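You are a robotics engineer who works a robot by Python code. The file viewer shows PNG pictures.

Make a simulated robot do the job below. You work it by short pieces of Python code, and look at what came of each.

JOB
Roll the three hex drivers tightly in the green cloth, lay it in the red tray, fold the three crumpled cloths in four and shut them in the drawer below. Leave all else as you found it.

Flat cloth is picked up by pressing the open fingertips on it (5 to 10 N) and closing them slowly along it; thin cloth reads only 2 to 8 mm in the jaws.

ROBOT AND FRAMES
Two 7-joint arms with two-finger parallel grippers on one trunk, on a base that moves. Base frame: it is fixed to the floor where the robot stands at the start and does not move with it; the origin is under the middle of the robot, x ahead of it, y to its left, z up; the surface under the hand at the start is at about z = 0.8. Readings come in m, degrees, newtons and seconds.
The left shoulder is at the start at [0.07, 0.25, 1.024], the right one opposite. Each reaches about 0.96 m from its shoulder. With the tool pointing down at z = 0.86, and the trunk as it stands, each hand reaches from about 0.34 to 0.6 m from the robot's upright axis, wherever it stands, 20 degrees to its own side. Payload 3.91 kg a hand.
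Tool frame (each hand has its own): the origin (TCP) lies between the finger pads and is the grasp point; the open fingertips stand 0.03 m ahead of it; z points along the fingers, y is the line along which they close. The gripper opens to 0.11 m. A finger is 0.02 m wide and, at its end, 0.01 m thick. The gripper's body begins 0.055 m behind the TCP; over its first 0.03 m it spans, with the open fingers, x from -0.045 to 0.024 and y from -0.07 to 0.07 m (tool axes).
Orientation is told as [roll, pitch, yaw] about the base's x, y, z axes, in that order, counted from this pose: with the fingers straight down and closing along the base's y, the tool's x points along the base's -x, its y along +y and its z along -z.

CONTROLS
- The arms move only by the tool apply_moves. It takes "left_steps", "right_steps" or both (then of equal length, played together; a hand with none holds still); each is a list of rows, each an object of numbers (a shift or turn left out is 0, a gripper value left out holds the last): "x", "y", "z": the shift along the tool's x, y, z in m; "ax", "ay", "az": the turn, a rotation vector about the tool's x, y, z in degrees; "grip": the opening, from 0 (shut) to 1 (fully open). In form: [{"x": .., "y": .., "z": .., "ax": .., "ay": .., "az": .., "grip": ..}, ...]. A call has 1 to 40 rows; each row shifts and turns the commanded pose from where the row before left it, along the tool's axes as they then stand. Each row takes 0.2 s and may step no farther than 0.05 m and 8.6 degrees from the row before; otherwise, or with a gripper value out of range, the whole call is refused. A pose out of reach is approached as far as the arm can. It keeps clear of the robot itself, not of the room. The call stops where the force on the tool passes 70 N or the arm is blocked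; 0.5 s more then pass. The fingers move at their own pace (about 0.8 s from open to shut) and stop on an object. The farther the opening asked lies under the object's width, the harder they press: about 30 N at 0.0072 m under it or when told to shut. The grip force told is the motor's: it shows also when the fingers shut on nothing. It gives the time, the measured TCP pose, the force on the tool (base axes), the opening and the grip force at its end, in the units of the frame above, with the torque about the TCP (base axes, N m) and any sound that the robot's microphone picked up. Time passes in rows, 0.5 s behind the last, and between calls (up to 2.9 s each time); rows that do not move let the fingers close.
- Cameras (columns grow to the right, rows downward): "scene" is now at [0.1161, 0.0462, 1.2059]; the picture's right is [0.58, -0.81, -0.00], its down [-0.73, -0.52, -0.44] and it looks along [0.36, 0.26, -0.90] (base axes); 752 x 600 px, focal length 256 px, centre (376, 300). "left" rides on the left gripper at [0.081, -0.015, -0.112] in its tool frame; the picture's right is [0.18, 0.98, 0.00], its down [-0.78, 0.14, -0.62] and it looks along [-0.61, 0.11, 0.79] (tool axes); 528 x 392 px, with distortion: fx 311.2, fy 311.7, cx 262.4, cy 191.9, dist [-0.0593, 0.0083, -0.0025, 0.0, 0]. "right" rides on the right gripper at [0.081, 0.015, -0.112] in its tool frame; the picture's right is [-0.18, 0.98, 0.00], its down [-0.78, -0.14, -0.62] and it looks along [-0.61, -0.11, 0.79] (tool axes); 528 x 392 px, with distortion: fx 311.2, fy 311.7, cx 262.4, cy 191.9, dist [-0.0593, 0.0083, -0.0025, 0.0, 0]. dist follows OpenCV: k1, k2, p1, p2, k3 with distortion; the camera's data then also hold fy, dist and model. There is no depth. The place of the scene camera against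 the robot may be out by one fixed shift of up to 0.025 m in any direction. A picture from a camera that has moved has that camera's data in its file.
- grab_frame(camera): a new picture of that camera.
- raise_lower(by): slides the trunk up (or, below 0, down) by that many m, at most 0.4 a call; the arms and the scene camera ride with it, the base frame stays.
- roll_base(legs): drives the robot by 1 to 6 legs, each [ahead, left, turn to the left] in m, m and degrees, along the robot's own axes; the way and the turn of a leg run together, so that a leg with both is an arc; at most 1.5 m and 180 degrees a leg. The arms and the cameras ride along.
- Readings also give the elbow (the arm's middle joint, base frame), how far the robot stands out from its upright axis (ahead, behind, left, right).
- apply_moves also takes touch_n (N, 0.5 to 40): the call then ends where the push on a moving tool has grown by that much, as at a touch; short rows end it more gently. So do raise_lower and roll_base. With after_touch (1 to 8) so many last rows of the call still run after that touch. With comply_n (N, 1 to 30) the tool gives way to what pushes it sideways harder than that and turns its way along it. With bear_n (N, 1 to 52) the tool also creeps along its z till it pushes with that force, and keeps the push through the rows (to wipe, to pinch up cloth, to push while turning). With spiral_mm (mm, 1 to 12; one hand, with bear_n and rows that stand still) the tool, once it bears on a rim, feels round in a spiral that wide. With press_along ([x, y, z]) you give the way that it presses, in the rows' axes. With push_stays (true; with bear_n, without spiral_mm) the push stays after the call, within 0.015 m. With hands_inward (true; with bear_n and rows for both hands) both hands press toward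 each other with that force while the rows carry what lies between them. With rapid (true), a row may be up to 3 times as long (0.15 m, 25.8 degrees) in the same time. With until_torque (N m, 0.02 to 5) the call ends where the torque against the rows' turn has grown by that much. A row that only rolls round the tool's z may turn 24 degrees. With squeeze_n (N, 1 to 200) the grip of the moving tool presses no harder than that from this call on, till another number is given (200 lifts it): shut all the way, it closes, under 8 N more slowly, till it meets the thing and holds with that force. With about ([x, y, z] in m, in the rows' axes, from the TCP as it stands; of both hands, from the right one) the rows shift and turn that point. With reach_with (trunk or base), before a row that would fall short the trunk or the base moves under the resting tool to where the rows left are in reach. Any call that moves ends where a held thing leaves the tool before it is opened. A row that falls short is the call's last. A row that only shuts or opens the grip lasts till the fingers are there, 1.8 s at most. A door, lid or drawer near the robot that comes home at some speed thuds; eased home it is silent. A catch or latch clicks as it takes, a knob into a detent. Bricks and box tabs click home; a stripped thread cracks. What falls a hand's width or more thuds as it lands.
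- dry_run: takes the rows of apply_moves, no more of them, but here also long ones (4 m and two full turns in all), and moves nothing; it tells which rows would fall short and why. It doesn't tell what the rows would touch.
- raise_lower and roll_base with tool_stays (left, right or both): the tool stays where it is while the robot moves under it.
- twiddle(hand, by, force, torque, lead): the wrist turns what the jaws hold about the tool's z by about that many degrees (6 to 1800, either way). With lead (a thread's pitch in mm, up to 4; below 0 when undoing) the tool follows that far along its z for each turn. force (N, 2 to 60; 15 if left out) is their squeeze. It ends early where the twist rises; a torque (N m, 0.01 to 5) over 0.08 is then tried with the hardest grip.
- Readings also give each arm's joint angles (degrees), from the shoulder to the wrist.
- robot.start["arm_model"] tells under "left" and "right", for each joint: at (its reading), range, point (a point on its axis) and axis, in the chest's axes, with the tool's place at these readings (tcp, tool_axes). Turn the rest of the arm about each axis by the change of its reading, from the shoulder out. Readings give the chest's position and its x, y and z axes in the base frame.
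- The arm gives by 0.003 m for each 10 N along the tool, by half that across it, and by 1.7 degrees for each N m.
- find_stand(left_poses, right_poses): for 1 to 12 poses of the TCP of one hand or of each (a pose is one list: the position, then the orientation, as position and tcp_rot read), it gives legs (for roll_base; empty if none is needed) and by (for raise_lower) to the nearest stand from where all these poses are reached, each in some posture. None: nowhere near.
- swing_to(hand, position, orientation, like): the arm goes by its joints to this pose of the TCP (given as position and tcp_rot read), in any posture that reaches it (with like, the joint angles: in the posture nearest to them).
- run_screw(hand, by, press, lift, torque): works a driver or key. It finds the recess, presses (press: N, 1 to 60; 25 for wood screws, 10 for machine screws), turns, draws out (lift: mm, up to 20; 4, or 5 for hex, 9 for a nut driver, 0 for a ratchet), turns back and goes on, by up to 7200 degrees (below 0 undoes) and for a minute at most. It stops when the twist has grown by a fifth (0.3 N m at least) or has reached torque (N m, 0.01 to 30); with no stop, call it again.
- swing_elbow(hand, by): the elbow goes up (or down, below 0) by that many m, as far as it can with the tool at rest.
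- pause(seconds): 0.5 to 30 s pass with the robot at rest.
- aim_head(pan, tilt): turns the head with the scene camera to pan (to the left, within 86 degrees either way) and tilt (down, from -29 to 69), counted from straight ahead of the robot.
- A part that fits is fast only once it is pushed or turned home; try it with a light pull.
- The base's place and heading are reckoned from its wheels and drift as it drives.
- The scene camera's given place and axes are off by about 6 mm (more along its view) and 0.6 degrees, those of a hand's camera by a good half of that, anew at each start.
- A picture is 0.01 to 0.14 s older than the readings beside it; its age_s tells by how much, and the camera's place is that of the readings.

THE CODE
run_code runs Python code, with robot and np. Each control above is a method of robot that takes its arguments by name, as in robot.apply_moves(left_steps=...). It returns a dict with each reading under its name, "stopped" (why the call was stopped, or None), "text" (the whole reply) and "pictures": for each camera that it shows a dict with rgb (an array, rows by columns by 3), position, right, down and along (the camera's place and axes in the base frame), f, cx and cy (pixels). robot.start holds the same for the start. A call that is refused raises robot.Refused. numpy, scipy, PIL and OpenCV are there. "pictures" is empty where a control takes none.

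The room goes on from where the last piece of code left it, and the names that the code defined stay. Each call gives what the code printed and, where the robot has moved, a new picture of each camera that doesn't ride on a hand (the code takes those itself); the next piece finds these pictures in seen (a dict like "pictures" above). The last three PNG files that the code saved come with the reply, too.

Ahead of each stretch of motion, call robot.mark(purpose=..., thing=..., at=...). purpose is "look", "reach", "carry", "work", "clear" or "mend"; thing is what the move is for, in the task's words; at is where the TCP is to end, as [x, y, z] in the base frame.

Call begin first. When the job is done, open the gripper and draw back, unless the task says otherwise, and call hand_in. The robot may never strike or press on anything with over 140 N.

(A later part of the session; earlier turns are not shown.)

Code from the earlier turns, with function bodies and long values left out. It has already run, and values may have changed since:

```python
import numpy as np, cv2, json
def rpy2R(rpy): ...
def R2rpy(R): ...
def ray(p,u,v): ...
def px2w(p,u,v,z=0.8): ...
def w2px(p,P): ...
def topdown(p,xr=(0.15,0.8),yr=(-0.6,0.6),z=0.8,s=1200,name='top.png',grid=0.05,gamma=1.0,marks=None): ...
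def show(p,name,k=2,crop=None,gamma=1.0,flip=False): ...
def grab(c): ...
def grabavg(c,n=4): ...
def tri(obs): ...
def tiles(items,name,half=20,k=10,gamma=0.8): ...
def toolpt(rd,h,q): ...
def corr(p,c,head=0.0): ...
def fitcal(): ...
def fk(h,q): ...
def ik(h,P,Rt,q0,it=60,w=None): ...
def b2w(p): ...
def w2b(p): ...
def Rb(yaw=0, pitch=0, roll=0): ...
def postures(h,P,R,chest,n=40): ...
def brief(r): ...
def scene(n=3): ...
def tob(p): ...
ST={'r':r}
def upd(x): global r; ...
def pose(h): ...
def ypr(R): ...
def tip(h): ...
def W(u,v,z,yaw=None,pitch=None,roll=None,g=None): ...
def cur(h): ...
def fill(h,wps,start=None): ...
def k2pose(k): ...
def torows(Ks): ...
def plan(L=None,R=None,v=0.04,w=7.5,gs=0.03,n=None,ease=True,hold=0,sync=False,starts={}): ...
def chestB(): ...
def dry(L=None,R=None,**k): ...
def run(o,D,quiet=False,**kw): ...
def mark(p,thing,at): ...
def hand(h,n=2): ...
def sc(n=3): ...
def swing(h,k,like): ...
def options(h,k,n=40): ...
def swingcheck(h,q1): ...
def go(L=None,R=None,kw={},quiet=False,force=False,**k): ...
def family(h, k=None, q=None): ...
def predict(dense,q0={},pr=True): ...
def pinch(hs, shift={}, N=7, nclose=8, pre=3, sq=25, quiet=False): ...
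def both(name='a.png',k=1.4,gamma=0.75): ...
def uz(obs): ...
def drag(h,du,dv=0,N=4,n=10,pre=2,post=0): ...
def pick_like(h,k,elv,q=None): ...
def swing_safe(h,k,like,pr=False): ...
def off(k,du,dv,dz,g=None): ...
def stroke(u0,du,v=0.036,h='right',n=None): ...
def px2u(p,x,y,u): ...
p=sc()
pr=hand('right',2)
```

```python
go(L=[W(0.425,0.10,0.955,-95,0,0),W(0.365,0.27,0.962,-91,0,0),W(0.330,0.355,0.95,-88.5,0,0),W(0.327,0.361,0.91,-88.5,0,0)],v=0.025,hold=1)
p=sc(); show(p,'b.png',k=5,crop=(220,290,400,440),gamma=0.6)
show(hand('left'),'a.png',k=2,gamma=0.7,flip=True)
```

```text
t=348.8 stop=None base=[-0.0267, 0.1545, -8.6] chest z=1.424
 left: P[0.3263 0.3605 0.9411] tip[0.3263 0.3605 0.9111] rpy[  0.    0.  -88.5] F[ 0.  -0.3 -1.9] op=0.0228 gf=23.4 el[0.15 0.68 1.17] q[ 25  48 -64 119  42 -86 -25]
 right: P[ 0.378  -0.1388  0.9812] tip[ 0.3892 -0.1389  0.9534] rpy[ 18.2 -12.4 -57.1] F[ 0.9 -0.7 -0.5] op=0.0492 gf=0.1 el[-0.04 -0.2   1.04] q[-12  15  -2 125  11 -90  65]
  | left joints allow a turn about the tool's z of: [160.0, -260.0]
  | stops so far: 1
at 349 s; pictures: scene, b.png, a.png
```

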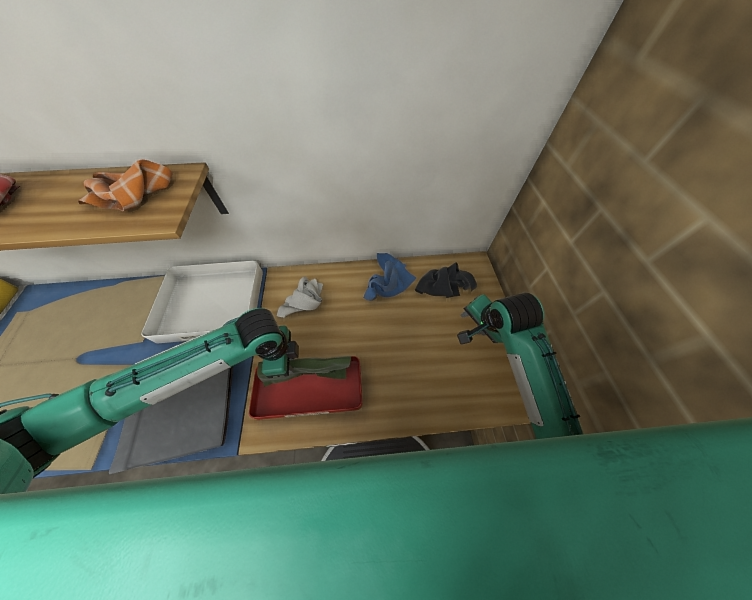

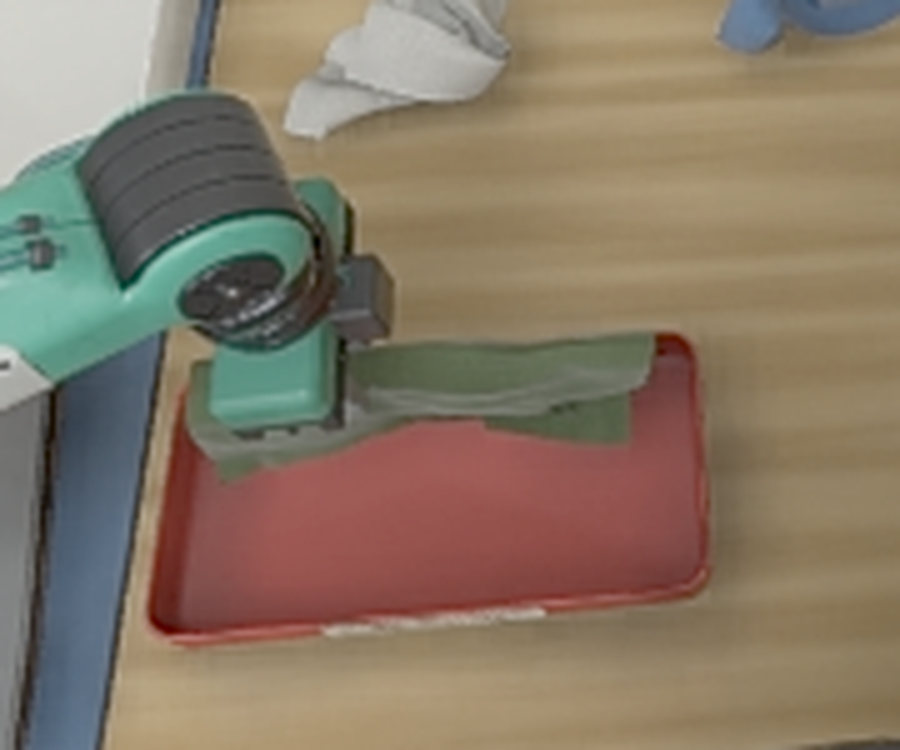

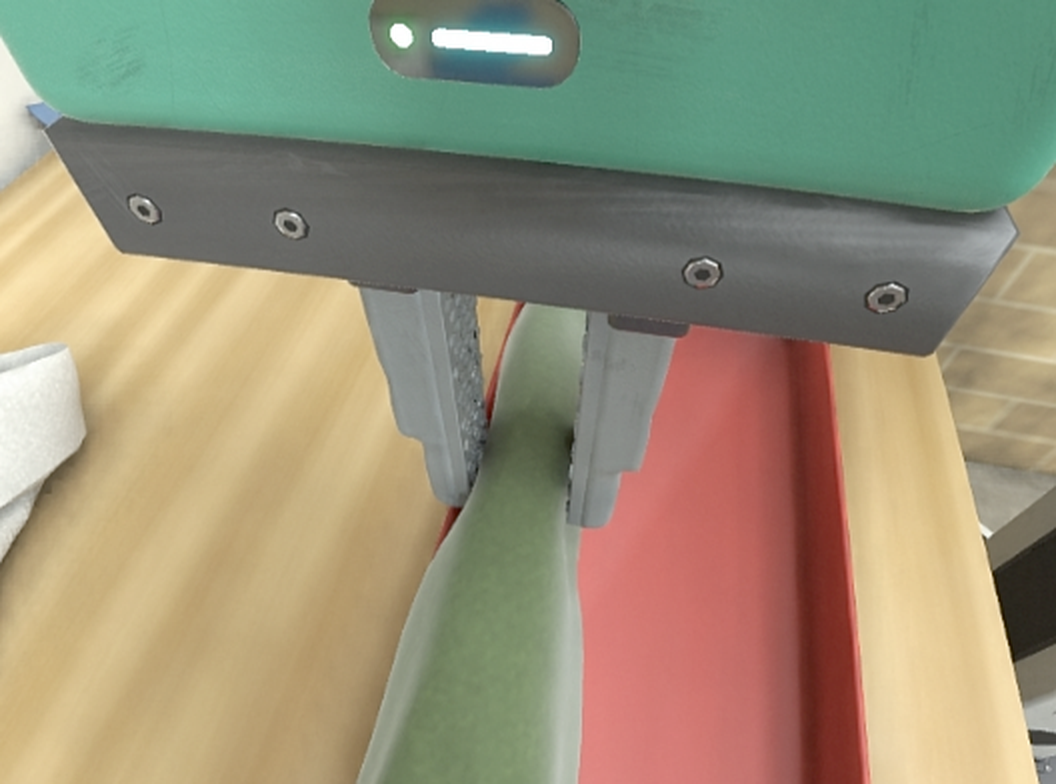

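```python
for nm,x,y in [('Rtail',345.6,378.4),('Ltail',264.4,385.4),('Rtop',351,357),('Ltop',258,363)]:
    print(nm,[np.round(px2w(p,x,y,z),3) for z in (0.803,0.83,0.86,0.92)])
go(L=[W(0.327,0.361,0.885),W(0.318,0.361,0.862),W(0.296,0.361,0.840),W(0.275,0.361,0.826)],v=0.012)
p=sc(); show(p,'b.png',k=5,crop=(220,290,400,440),gamma=0.6)
show(hand('left'),'a.png',k=2,gamma=0.7,flip=True)
```

```text
Rtail [array([0.306, 0.225, 0.803]), array([0.299, 0.222, 0.83 ]), array([0.291, 0.22 , 0.86 ]), array([0.274, 0.214, 0.92 ])]
Ltail [array([0.309, 0.467, 0.803]), array([0.302, 0.456, 0.83 ]), array([0.294, 0.444, 0.86 ]), array([0.277, 0.42 , 0.92 ])]
Rtop [array([0.372, 0.205, 0.803]), array([0.362, 0.203, 0.83 ]), array([0.352, 0.202, 0.86 ]), array([0.33 , 0.198, 0.92 ])]
Ltop [array([0.381, 0.496, 0.803]), array([0.371, 0.484, 0.83 ]), array([0.36 , 0.471, 0.86 ]), array([0.338, 0.445, 0.92 ])]
t=351.9 stop=None base=[-0.0267, 0.1545, -8.6] chest z=1.4241
 left: P[0.2754 0.3604 0.8586] tip[0.2756 0.3603 0.8286] rpy[  0.4  -0.1 -88.5] F[-0.1 -1.5  6. ] op=0.0228 gf=23.6 el[0.11 0.68 1.15] q[ 17  47 -68 114  32 -76 -24]
 right: P[ 0.3777 -0.1392  0.9812] tip[ 0.389  -0.1393  0.9534] rpy[ 18.3 -12.4 -57.1] F[ 0.6 -0.5 -0.4] op=0.0492 gf=0.1 el[-0.04 -0.2   1.04] q[-12  15  -2 125  11 -90  65]
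  | left joints allow a turn about the tool's z of: [190.0, -260.0]
  | stops so far: 1
at 352 s; pictures: scene, b.png, a.png
```

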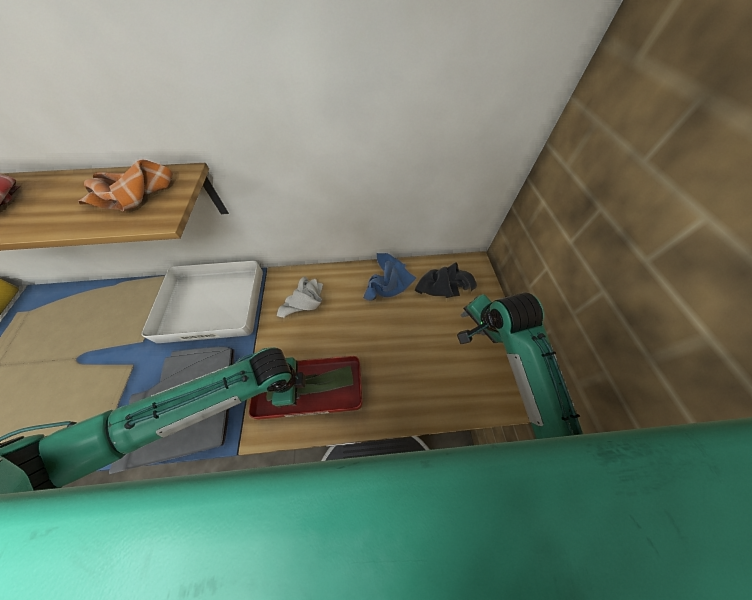

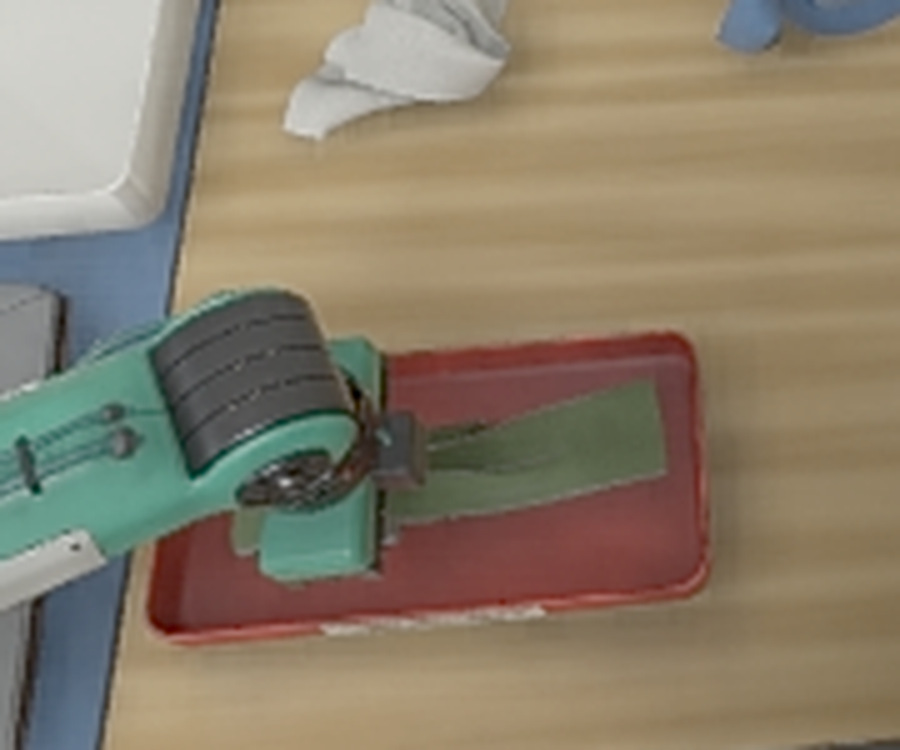

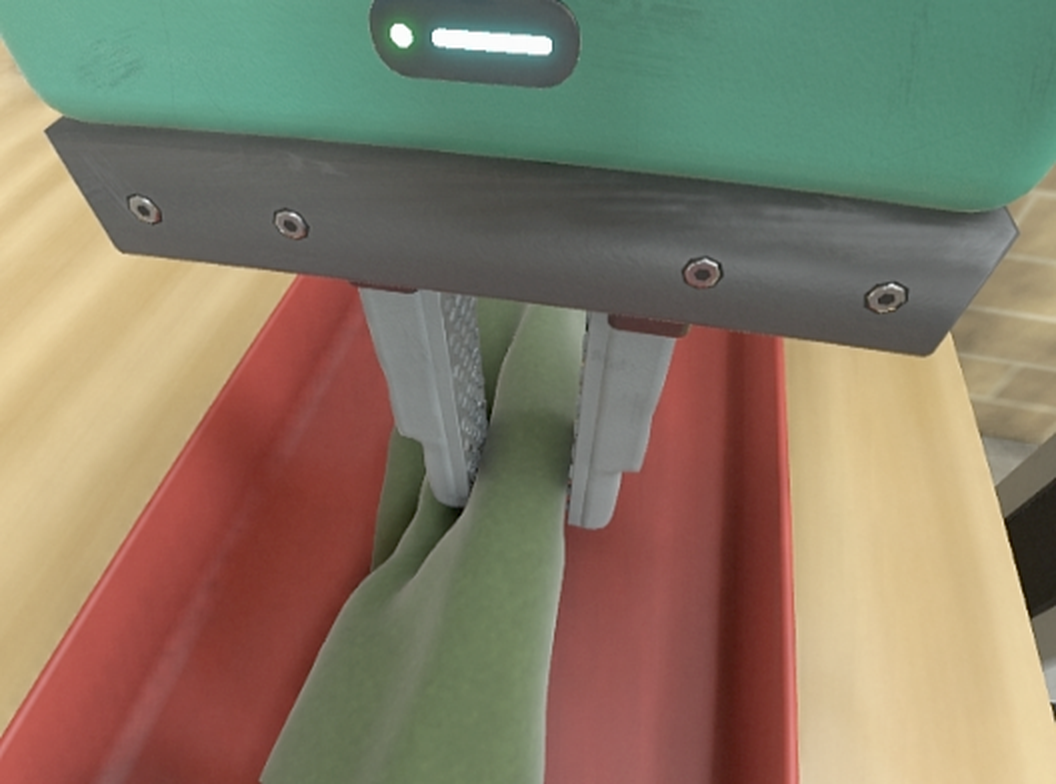

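```python
go(L=[W(0.274,0.361,0.838),W(0.278,0.361,0.836,-88.5,2,0),W(0.287,0.361,0.8315,-88.5,6,0),W(0.299,0.361,0.829,-88.5,12,0)],v=0.008,hold=1)
p=sc(); show(p,'b.png',k=5,crop=(220,290,400,440),gamma=0.6)
show(hand('left'),'a.png',k=2,gamma=0.7,flip=True)
```

```text
t=353.6 stop=None base=[-0.0268, 0.1546, -8.6] chest z=1.4241
 left: P[0.3044 0.361  0.8599] tip[0.2978 0.361  0.8306] rpy[-12.7   0.3 -88.3] F[-2.7  1.  12.7] op=0.0228 gf=22.8 el[0.15 0.66 1.14] q[ 23  43 -66 105  49 -84 -32]
 right: P[ 0.3777 -0.1391  0.9811] tip[ 0.389  -0.1391  0.9533] rpy[ 18.3 -12.5 -57.1] F[ 0.7 -0.6 -0.6] op=0.0492 gf=0.1 el[-0.04 -0.2   1.04] q[-12  15  -2 125  11 -90  65]
  | left joints allow a turn about the tool's z of: [150.0, -260.0]
  | stops so far: 1
at 354 s; pictures: scene, b.png, a.png
```

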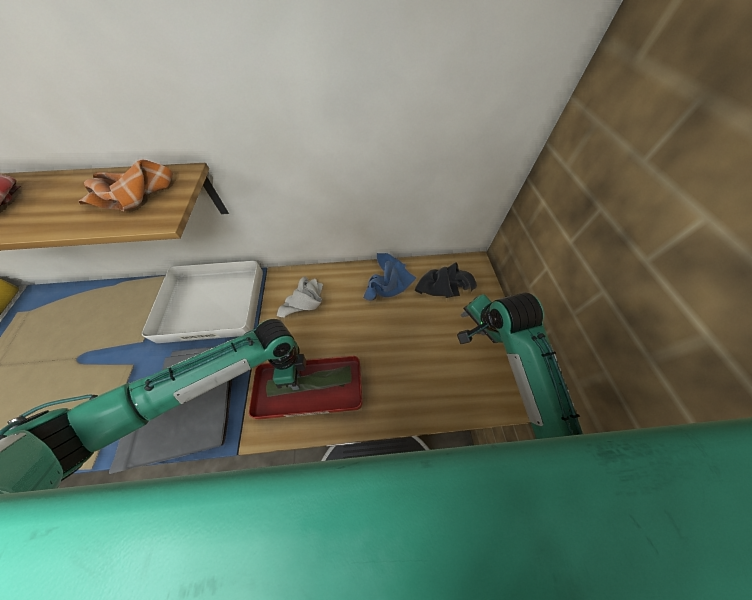

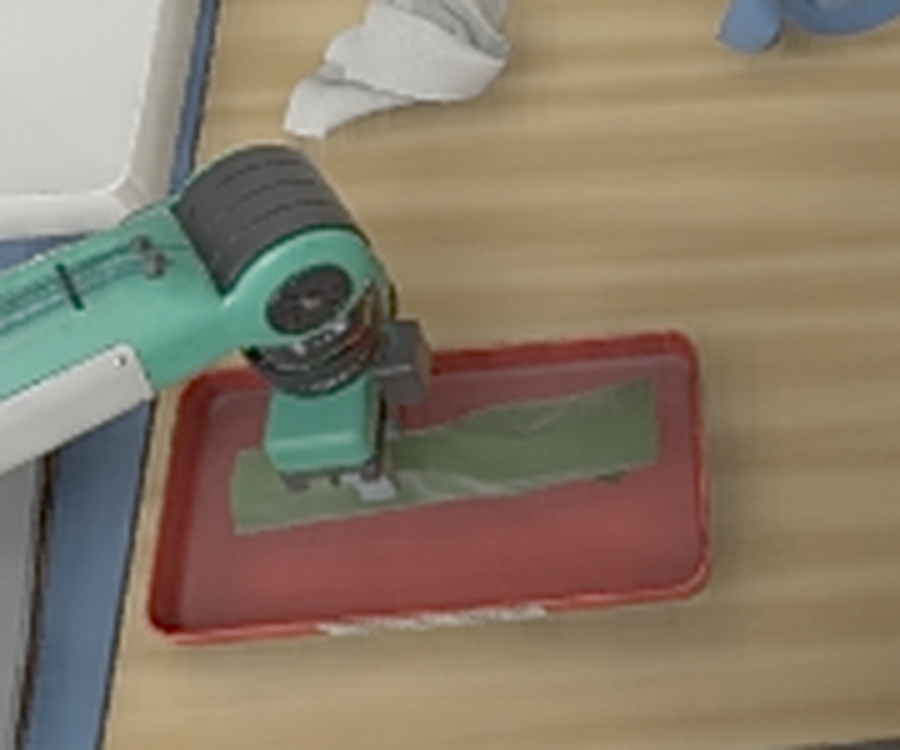

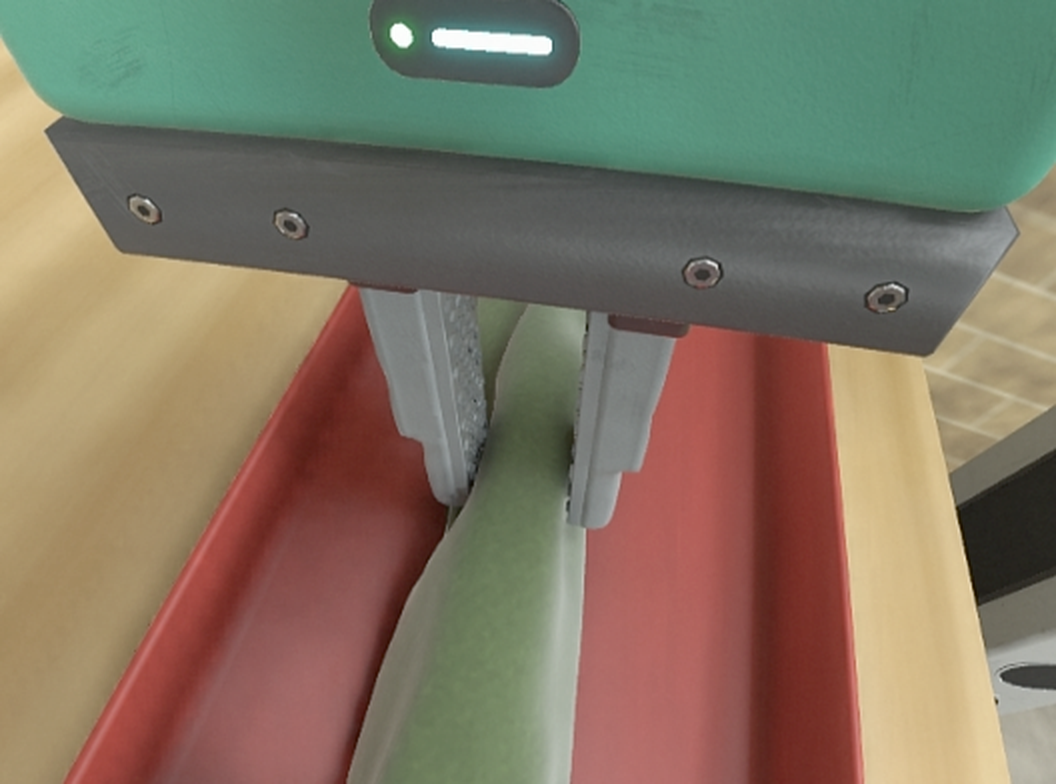

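```python
mark('clear','the green roll',[0.31,0.361,0.90])
go(L=[W(0.302,0.361,0.8335,-88.5,12,0,0.028),W(0.304,0.361,0.837,-88.5,10,0,0.056)],n=5,ease=False,hold=2,kw=dict(squeeze_n=200))
go(L=[W(0.305,0.365,0.87,-88.5,4,0,0.056),W(0.30,0.39,0.90,-88.5,0,-8,0.056)],v=0.025)
p=sc(); show(p,'b.png',k=5,crop=(220,290,400,440),gamma=0.6)
p=hand('left'); show(p,'a.png',k=2,gamma=0.7,flip=True)
topdown(p,(0.2,0.38),(0.16,0.5),0.816,s=3000,name='c.png',gamma=0.7,grid=0.02);
```

```text
t=355.1 stop=None base=[-0.0267, 0.1545, -8.6] chest z=1.4237
 left: P[0.3092 0.3605 0.8621] tip[0.3042 0.3606 0.8325] rpy[ -9.6   0.5 -88.7] F[ 0.  -0.3 -0.3] op=0.0555 gf=0.1 el[0.14 0.66 1.15] q[ 23  43 -66 106  46 -83 -31]
 right: P[ 0.3779 -0.139   0.9813] tip[ 0.3891 -0.139   0.9535] rpy[ 18.3 -12.4 -57.1] F[ 0.7 -0.3 -0.4] op=0.0492 gf=0.0 el[-0.04 -0.2   1.04] q[-12  15  -2 125  11 -90  65]
  | left joints allow a turn about the tool's z of: [160.0, -260.0]
  | stops so far: 1
t=356.7 stop=None base=[-0.0267, 0.1545, -8.6] chest z=1.4238
 left: P[0.3009 0.3946 0.9292] tip[0.3008 0.3903 0.8995] rpy[ -0.5  -8.2 -88.3] F[-0.4 -0.1 -0.2] op=0.0555 gf=0.0 el[0.1  0.72 1.21] q[ 19  57 -61 121  47 -72 -30]
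 right: P[ 0.3783 -0.1389  0.9812] tip[ 0.3895 -0.1389  0.9534] rpy[ 18.2 -12.4 -57.1] F[ 0.7 -0.3 -0.4] op=0.0492 gf=0.0 el[-0.04 -0.2   1.04] q[-12  15  -2 125  11 -90  65]
  | left joints allow a turn about the tool's z of: [150.0, -270.0]
  | stops so far: 1
at 357 s; pictures: scene, b.png, a.png, c.png
```

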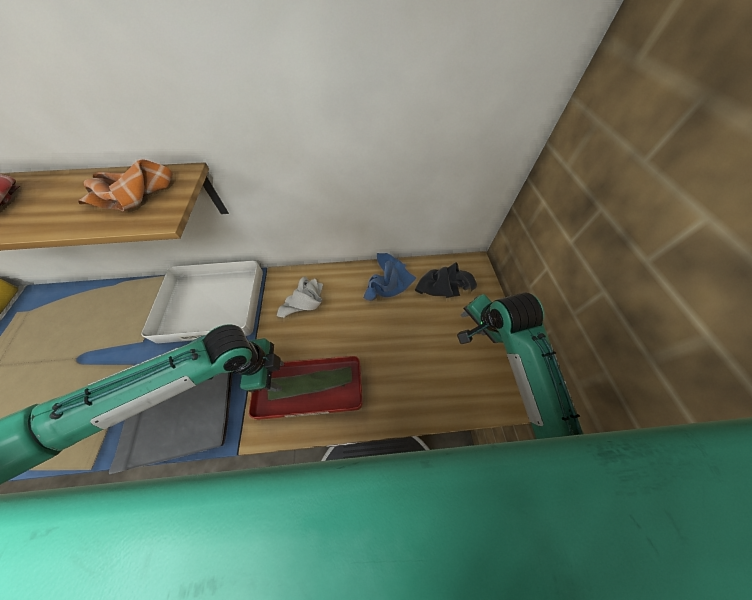

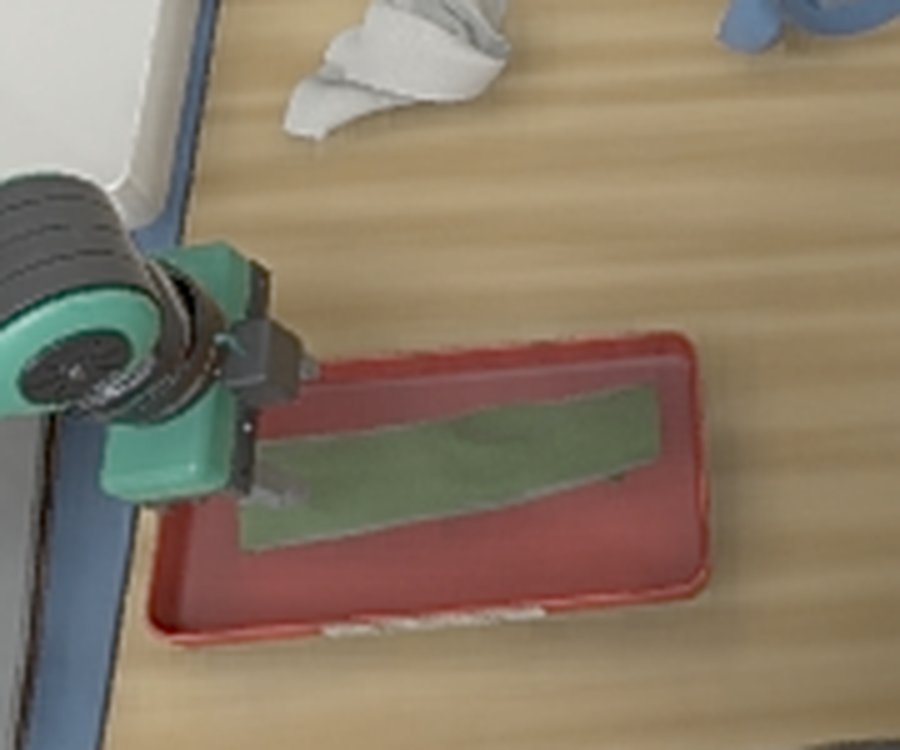

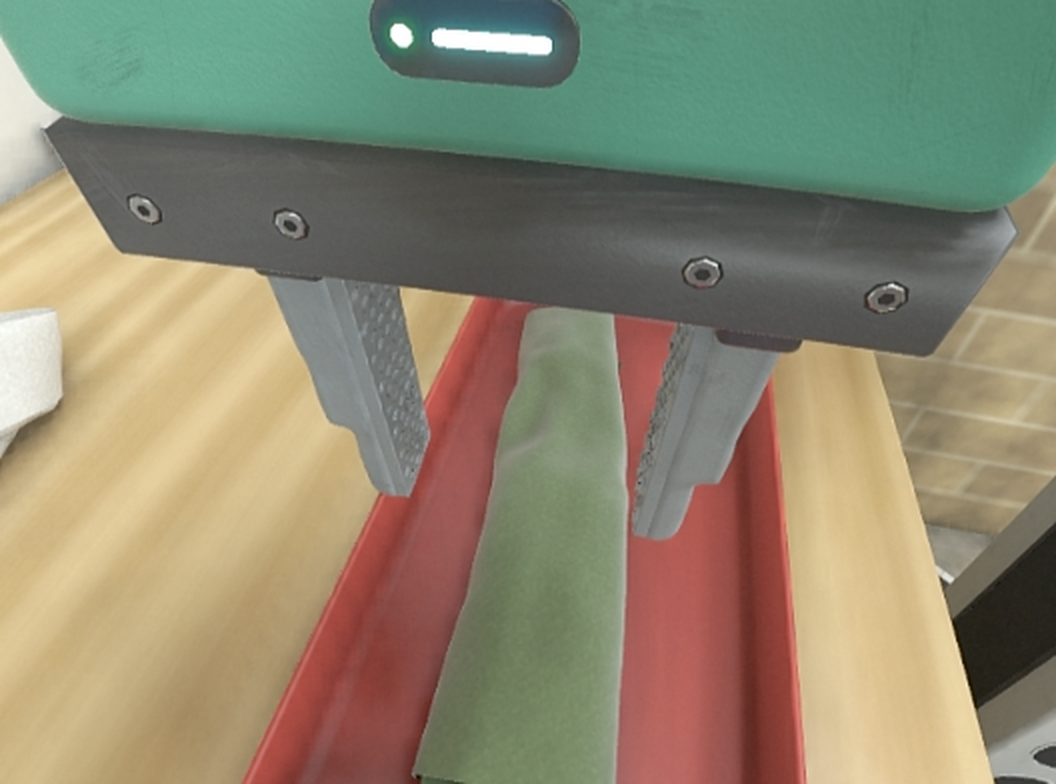

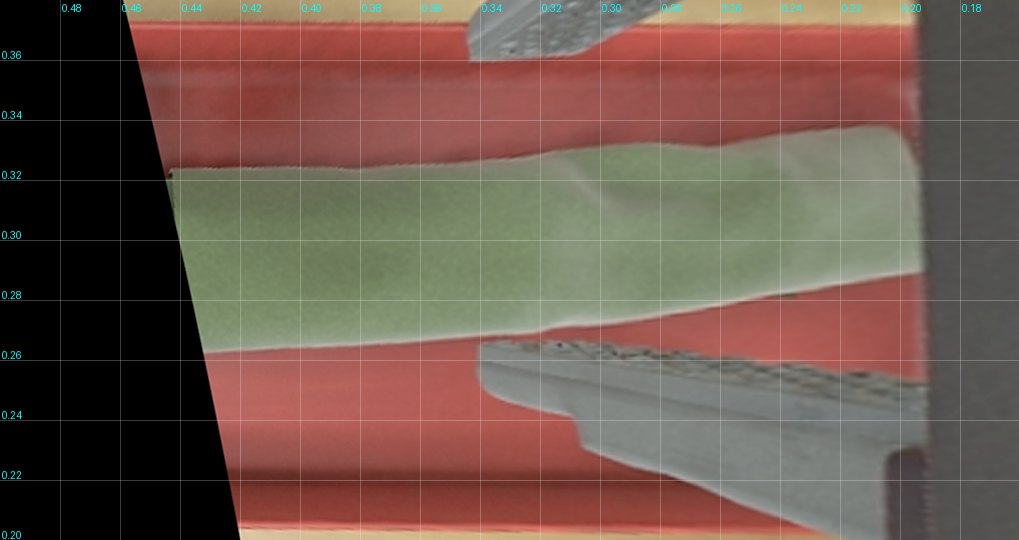

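```python
p=sc(6); ST['sroll']=p
topdown(p,(0.50,0.80),(-0.32,0.50),0.81,s=1900,name='a.png',gamma=0.6,grid=0.05);
show(p,'b.png',k=7,crop=(265,240,490,325),gamma=0.55)
```

```text
at 357 s; pictures: a.png, b.png
```

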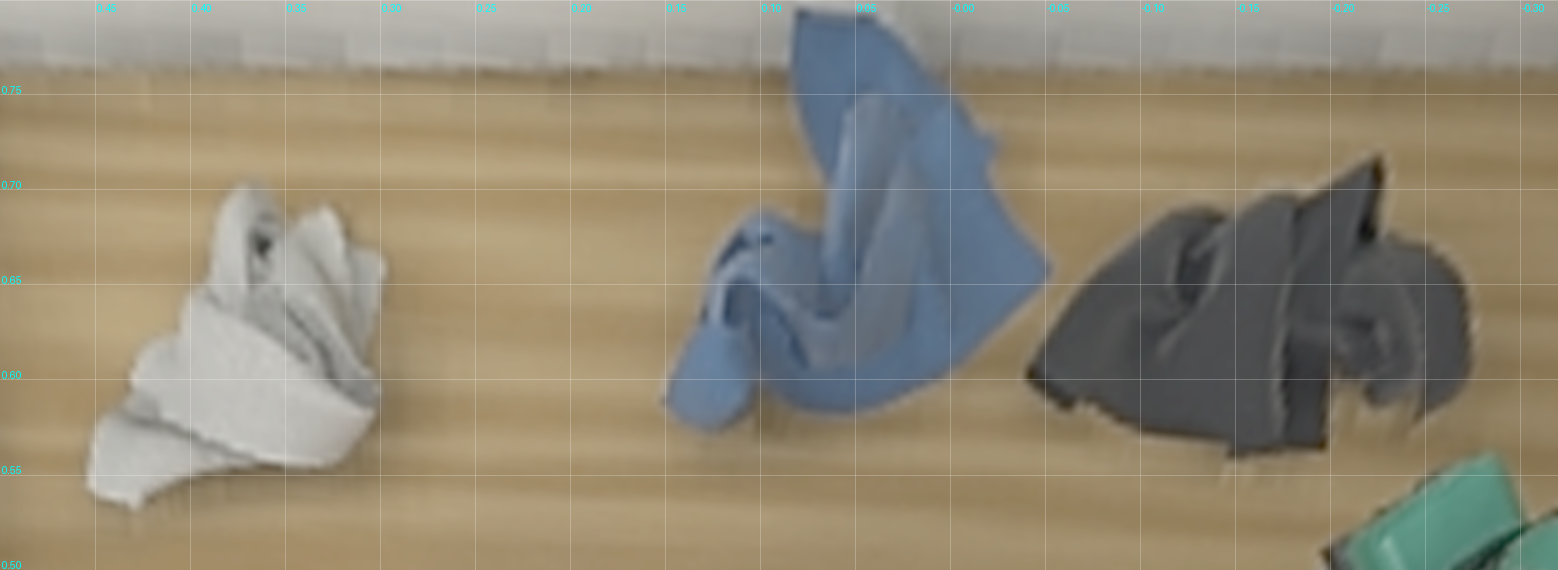

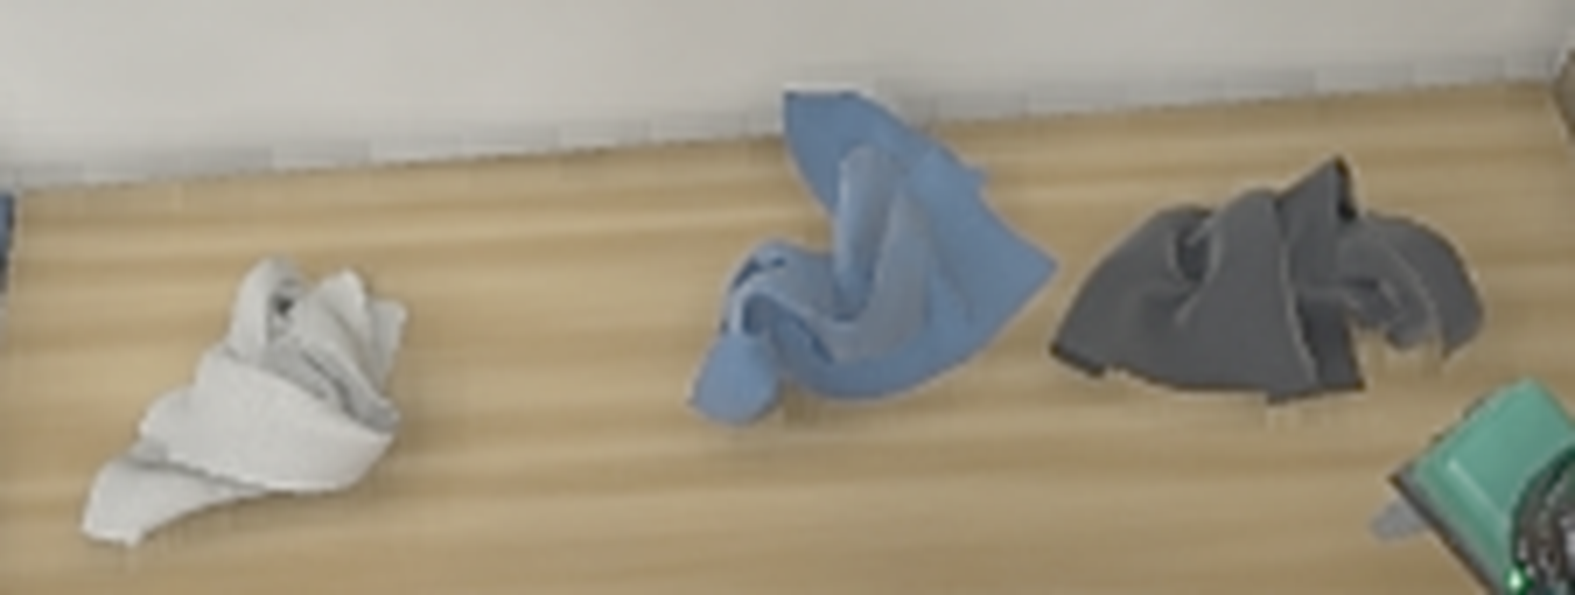

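```python
L_=[W(0.34,0.36,0.93,-70,0,-6,0.056),W(0.47,0.22,0.94,-30,-6,0,0.06),W(0.565,0.145,0.91,-5,-10,0,0.06)]
R_=[W(0.50,-0.12,0.95,-35,-16,0,0.045),W(0.62,-0.075,0.90,-15,-10,0,0.04)]
o,D=plan(L=L_,R=R_); print(robot.dry_run(**o)['text']); predict(D);
```

```text
every row is in reach
 model left err 0.0001 elbow v 0.41 0.72 zmin 1.11 j6 97 end [0.27 0.41 1.11] [ 37.   4. -52.  73.  23. -88.  42.]
 model right err 0.0 elbow v -0.22 -0.18 zmin 1.04 j6 95 end [ 0.23 -0.18  1.09] [ 30.  13. -23.  73.  19. -87.  33.]
  shelf distance 0.215
at 357 s; pictures: scene
```

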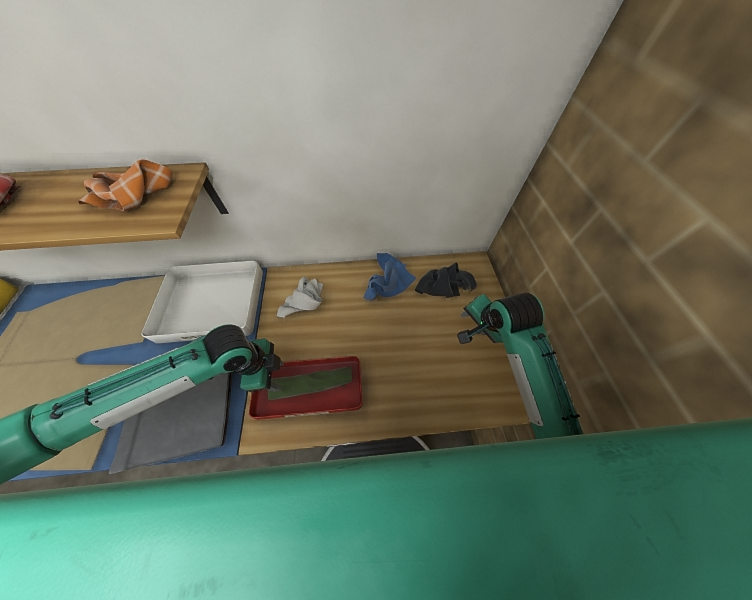

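```python
mark('reach','corners of the blue cloth',[0.62,-0.06,0.93])
L_=[W(0.34,0.36,0.93,-70,0,-6,0.056),W(0.47,0.22,0.94,-30,-6,0,0.08),W(0.59,0.15,0.905,-5,-10,0,0.09)]
R_=[W(0.50,-0.12,0.95,-35,-16,0,0.045),W(0.645,-0.06,0.90,-10,-10,0,0.04)]
go(L=L_,R=R_)
def hands(k=2.0,gamma=0.7,hs=('left','right'),names=('a.png','b.png')):
    for h,nm in zip(hs,names):
        p=hand(h,3); ST['h'+h]=p
        show(p,nm,k=k,crop=(0,0,528,280),gamma=gamma,flip=True)
hands(2.6)
```

```text
t=360.9 stop=None base=[-0.0267, 0.1545, -8.6] chest z=1.4232
 left: P[0.5844 0.1504 0.9349] tip[0.5897 0.1505 0.9054] rpy[  1.1 -10.1  -5.1] F[-0.2 -0.5  0.1] op=0.0888 gf=0.1 el[0.28 0.41 1.12] q[ 39   4 -52  70  24 -86  41]
 right: P[ 0.6393 -0.0606  0.9299] tip[ 0.6445 -0.0606  0.9004] rpy[  1.9  -9.9 -10.3] F[ 0.5 -0.2 -0.4] op=0.0402 gf=0.0 el[ 0.25 -0.17  1.1 ] q[ 33  11 -24  69  19 -86  28]
  | left joints allow a turn about the tool's z of: [240.0, -120.0]
  | right joints allow a turn about the tool's z of: [160.0, -220.0]
  | stops so far: 1
at 361 s; pictures: scene, a.png, b.png
```

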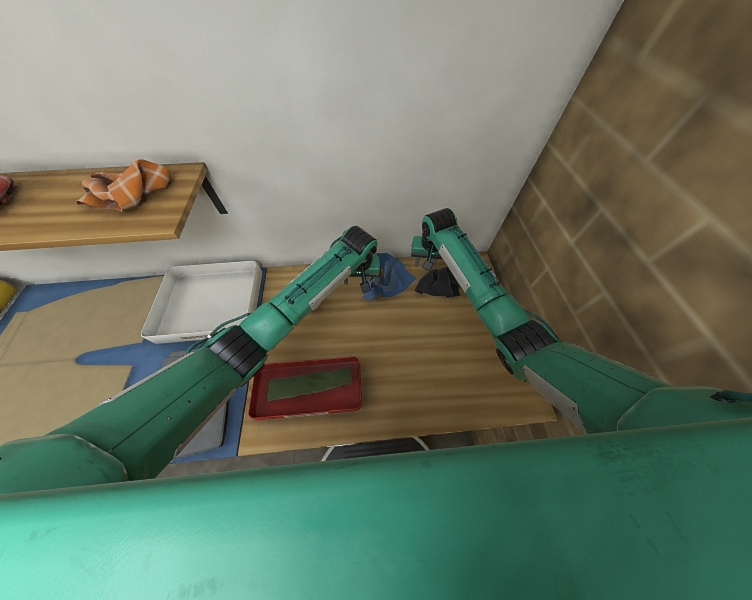

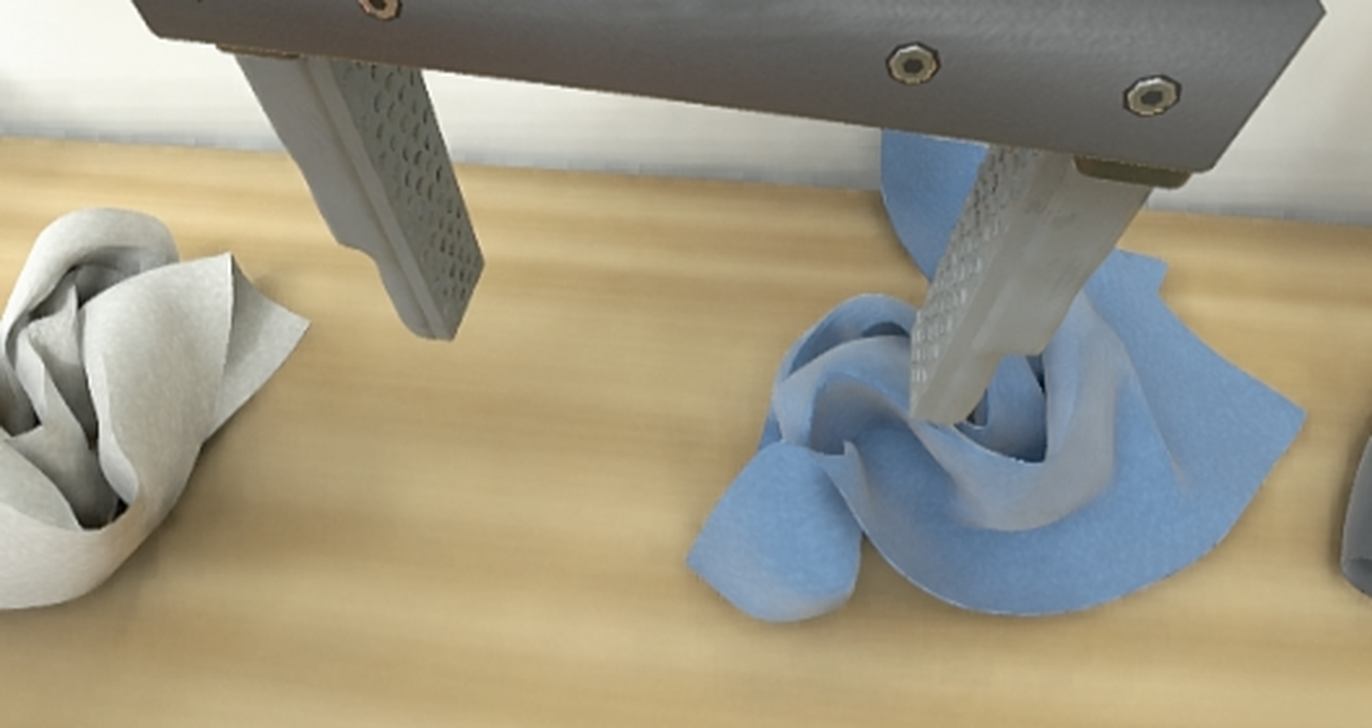

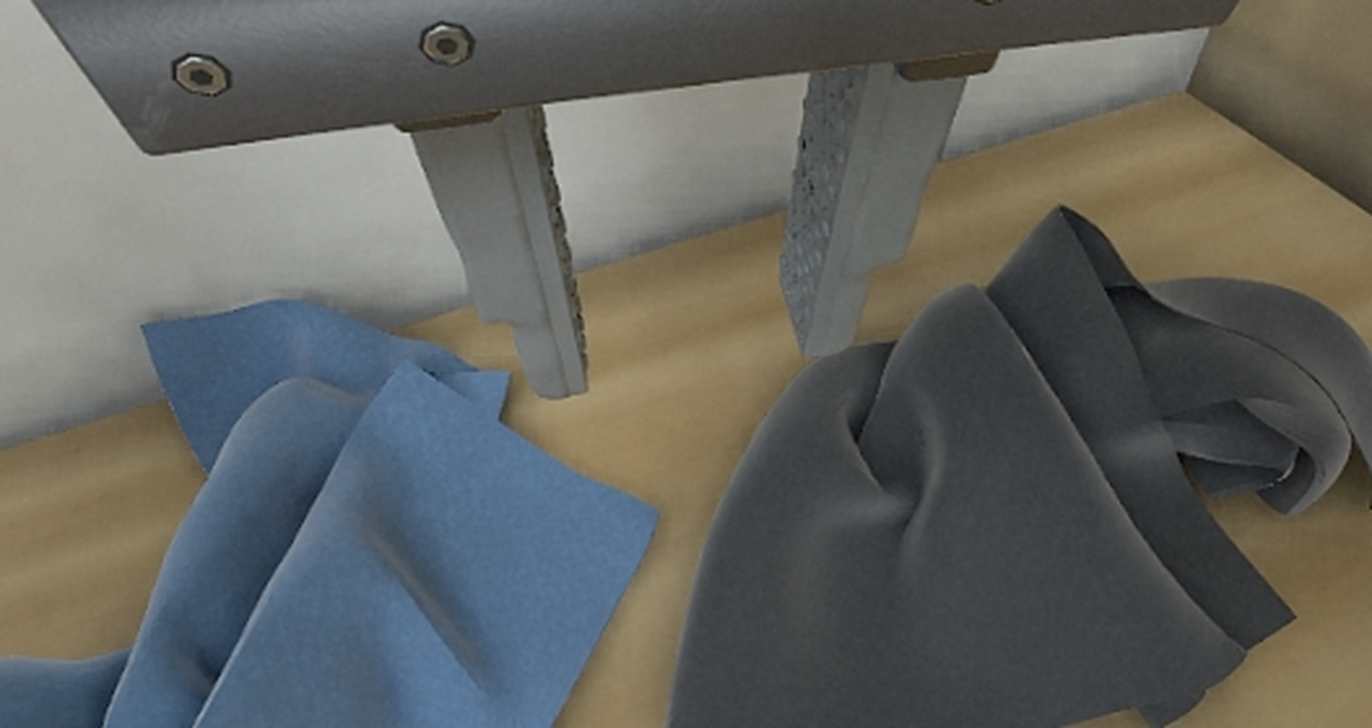

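```python
def fp(x,y,k=2.6): return 528-x/k,280-y/k
pl,pr=ST['hleft'],ST['hright']; ps=ST['sroll']
show(pl,'a.png',k=7,crop=(130,30,280,180),gamma=0.8,flip=True)
print('C1',tri([(pl,*fp(1305,412)),(pr,*fp(660,513))]), px2w(pr,*fp(660,513),0.802), px2w(pl,*fp(1305,412),0.802))
print('C4',tri([(pl,*fp(1167,262)),(pr,*fp(510,373))]))
print('blob',px2w(pl,*fp(688,565),0.802),tri([(pl,*fp(688,565)),(ps,265+688/7,240+403/7)]))
topdown(pl,(0.53,0.78),(-0.08,0.22),0.803,s=3500,name='b.png',gamma=0.8,grid=0.02);
```

```text
C1 (array([ 0.65506349, -0.04937784,  0.81572221]), [array([0.2, 0.5]), array([-0.4, -0.6])]) [ 0.66297931 -0.05044984  0.802     ] [ 0.66538481 -0.06156784  0.802     ]
C4 (array([ 0.71358089, -0.01936526,  0.82475561]), [array([-0. , -0.1]), array([0. , 0.1])])
blob [0.59242393 0.15054441 0.802     ] (array([0.59449122, 0.15040555, 0.79745247]), [array([-0.4, -0.1]), array([-0.1, -0. ])])
at 361 s; pictures: a.png, b.png
```

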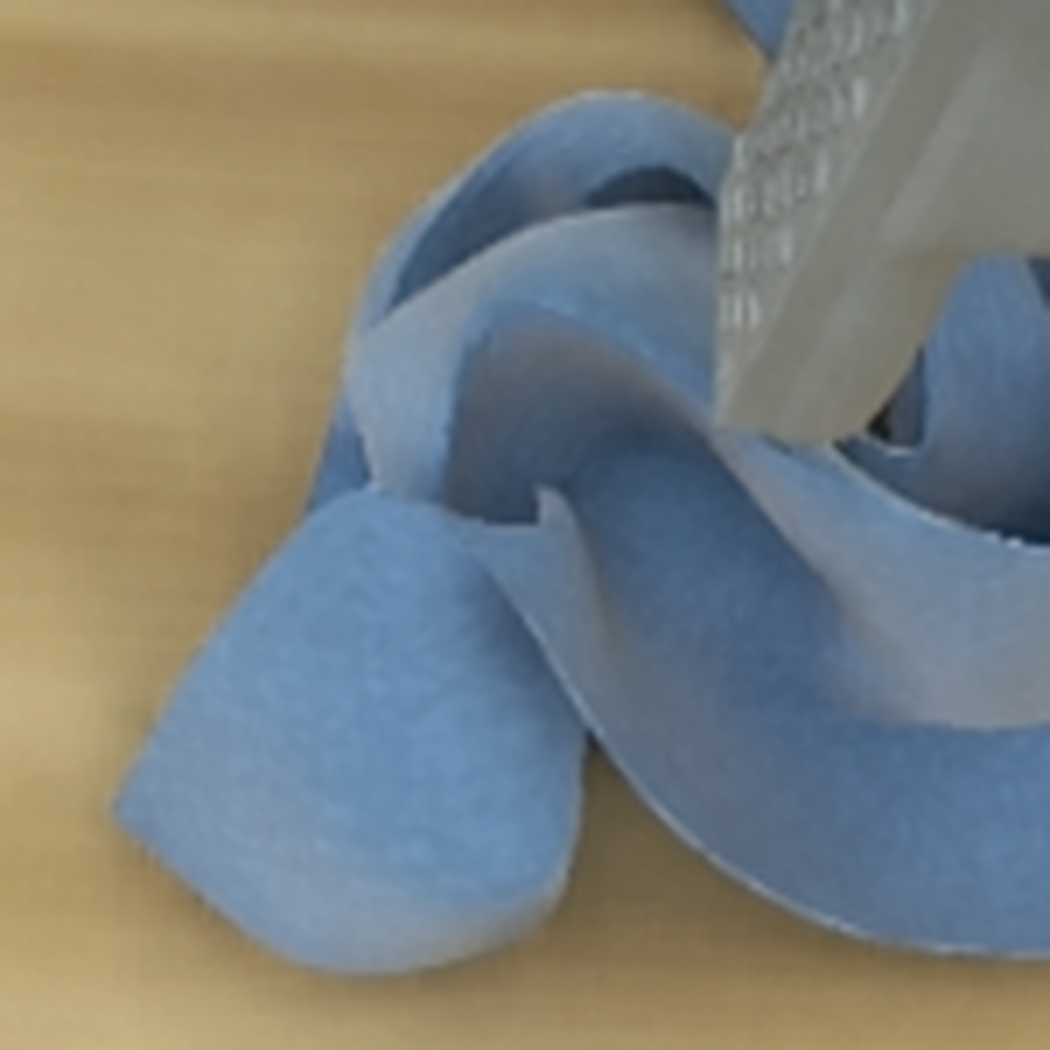

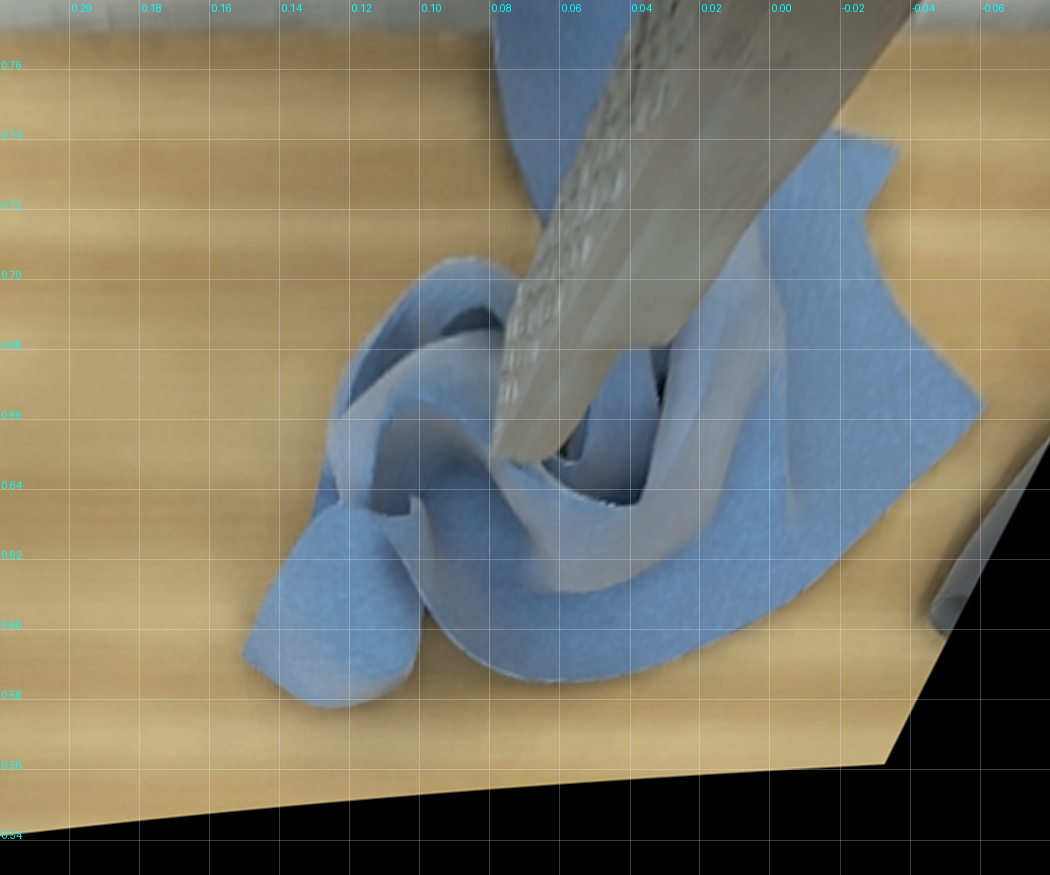

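```python
mark('reach','corner of the blue cloth',[0.658,-0.03,0.833])
L_=[W(0.53,0.20,0.92,-15,-14,0,0.07),W(0.47,0.24,0.93,-30,-20,0,0.06)]
R_=[W(0.652,-0.05,0.885,-50,-5,0,0.034),W(0.658,-0.031,0.845,-95,0,0,0.031)]
go(L=L_,R=R_)
p=hand('right',2); show(p,'a.png',k=2,crop=(0,0,528,280),gamma=0.7,flip=True)
topdown(p,(0.60,0.72),(-0.10,0.04),0.81,s=6000,name='b.png',gamma=0.7,grid=0.01);
```

```text
t=364.6 stop=None base=[-0.0267, 0.1545, -8.6] chest z=1.4226
 left: P[0.4592 0.24   0.9586] tip[0.4695 0.24   0.9304] rpy[ 10.3 -17.4 -31.6] F[-0.2 -0.4 -0.1] op=0.0597 gf=0.1 el[0.2  0.56 1.1 ] q[ 28  26 -60 106  20 -88  31]
 right: P[ 0.6581 -0.0302  0.8754] tip[ 0.658  -0.0302  0.8454] rpy[ -0.2   0.1 -94.7] F[ 0.4  0.4 -0.8] op=0.0312 gf=0.0 el[ 0.29 -0.08  1.13] q[ 40  -3  -7  42   2 -83 102]
  | left joints allow a turn about the tool's z of: [260.0, -160.0]
  | right joints allow a turn about the tool's z of: [80.0, -290.0]
  | stops so far: 1
at 365 s; pictures: scene, a.png, b.png
```

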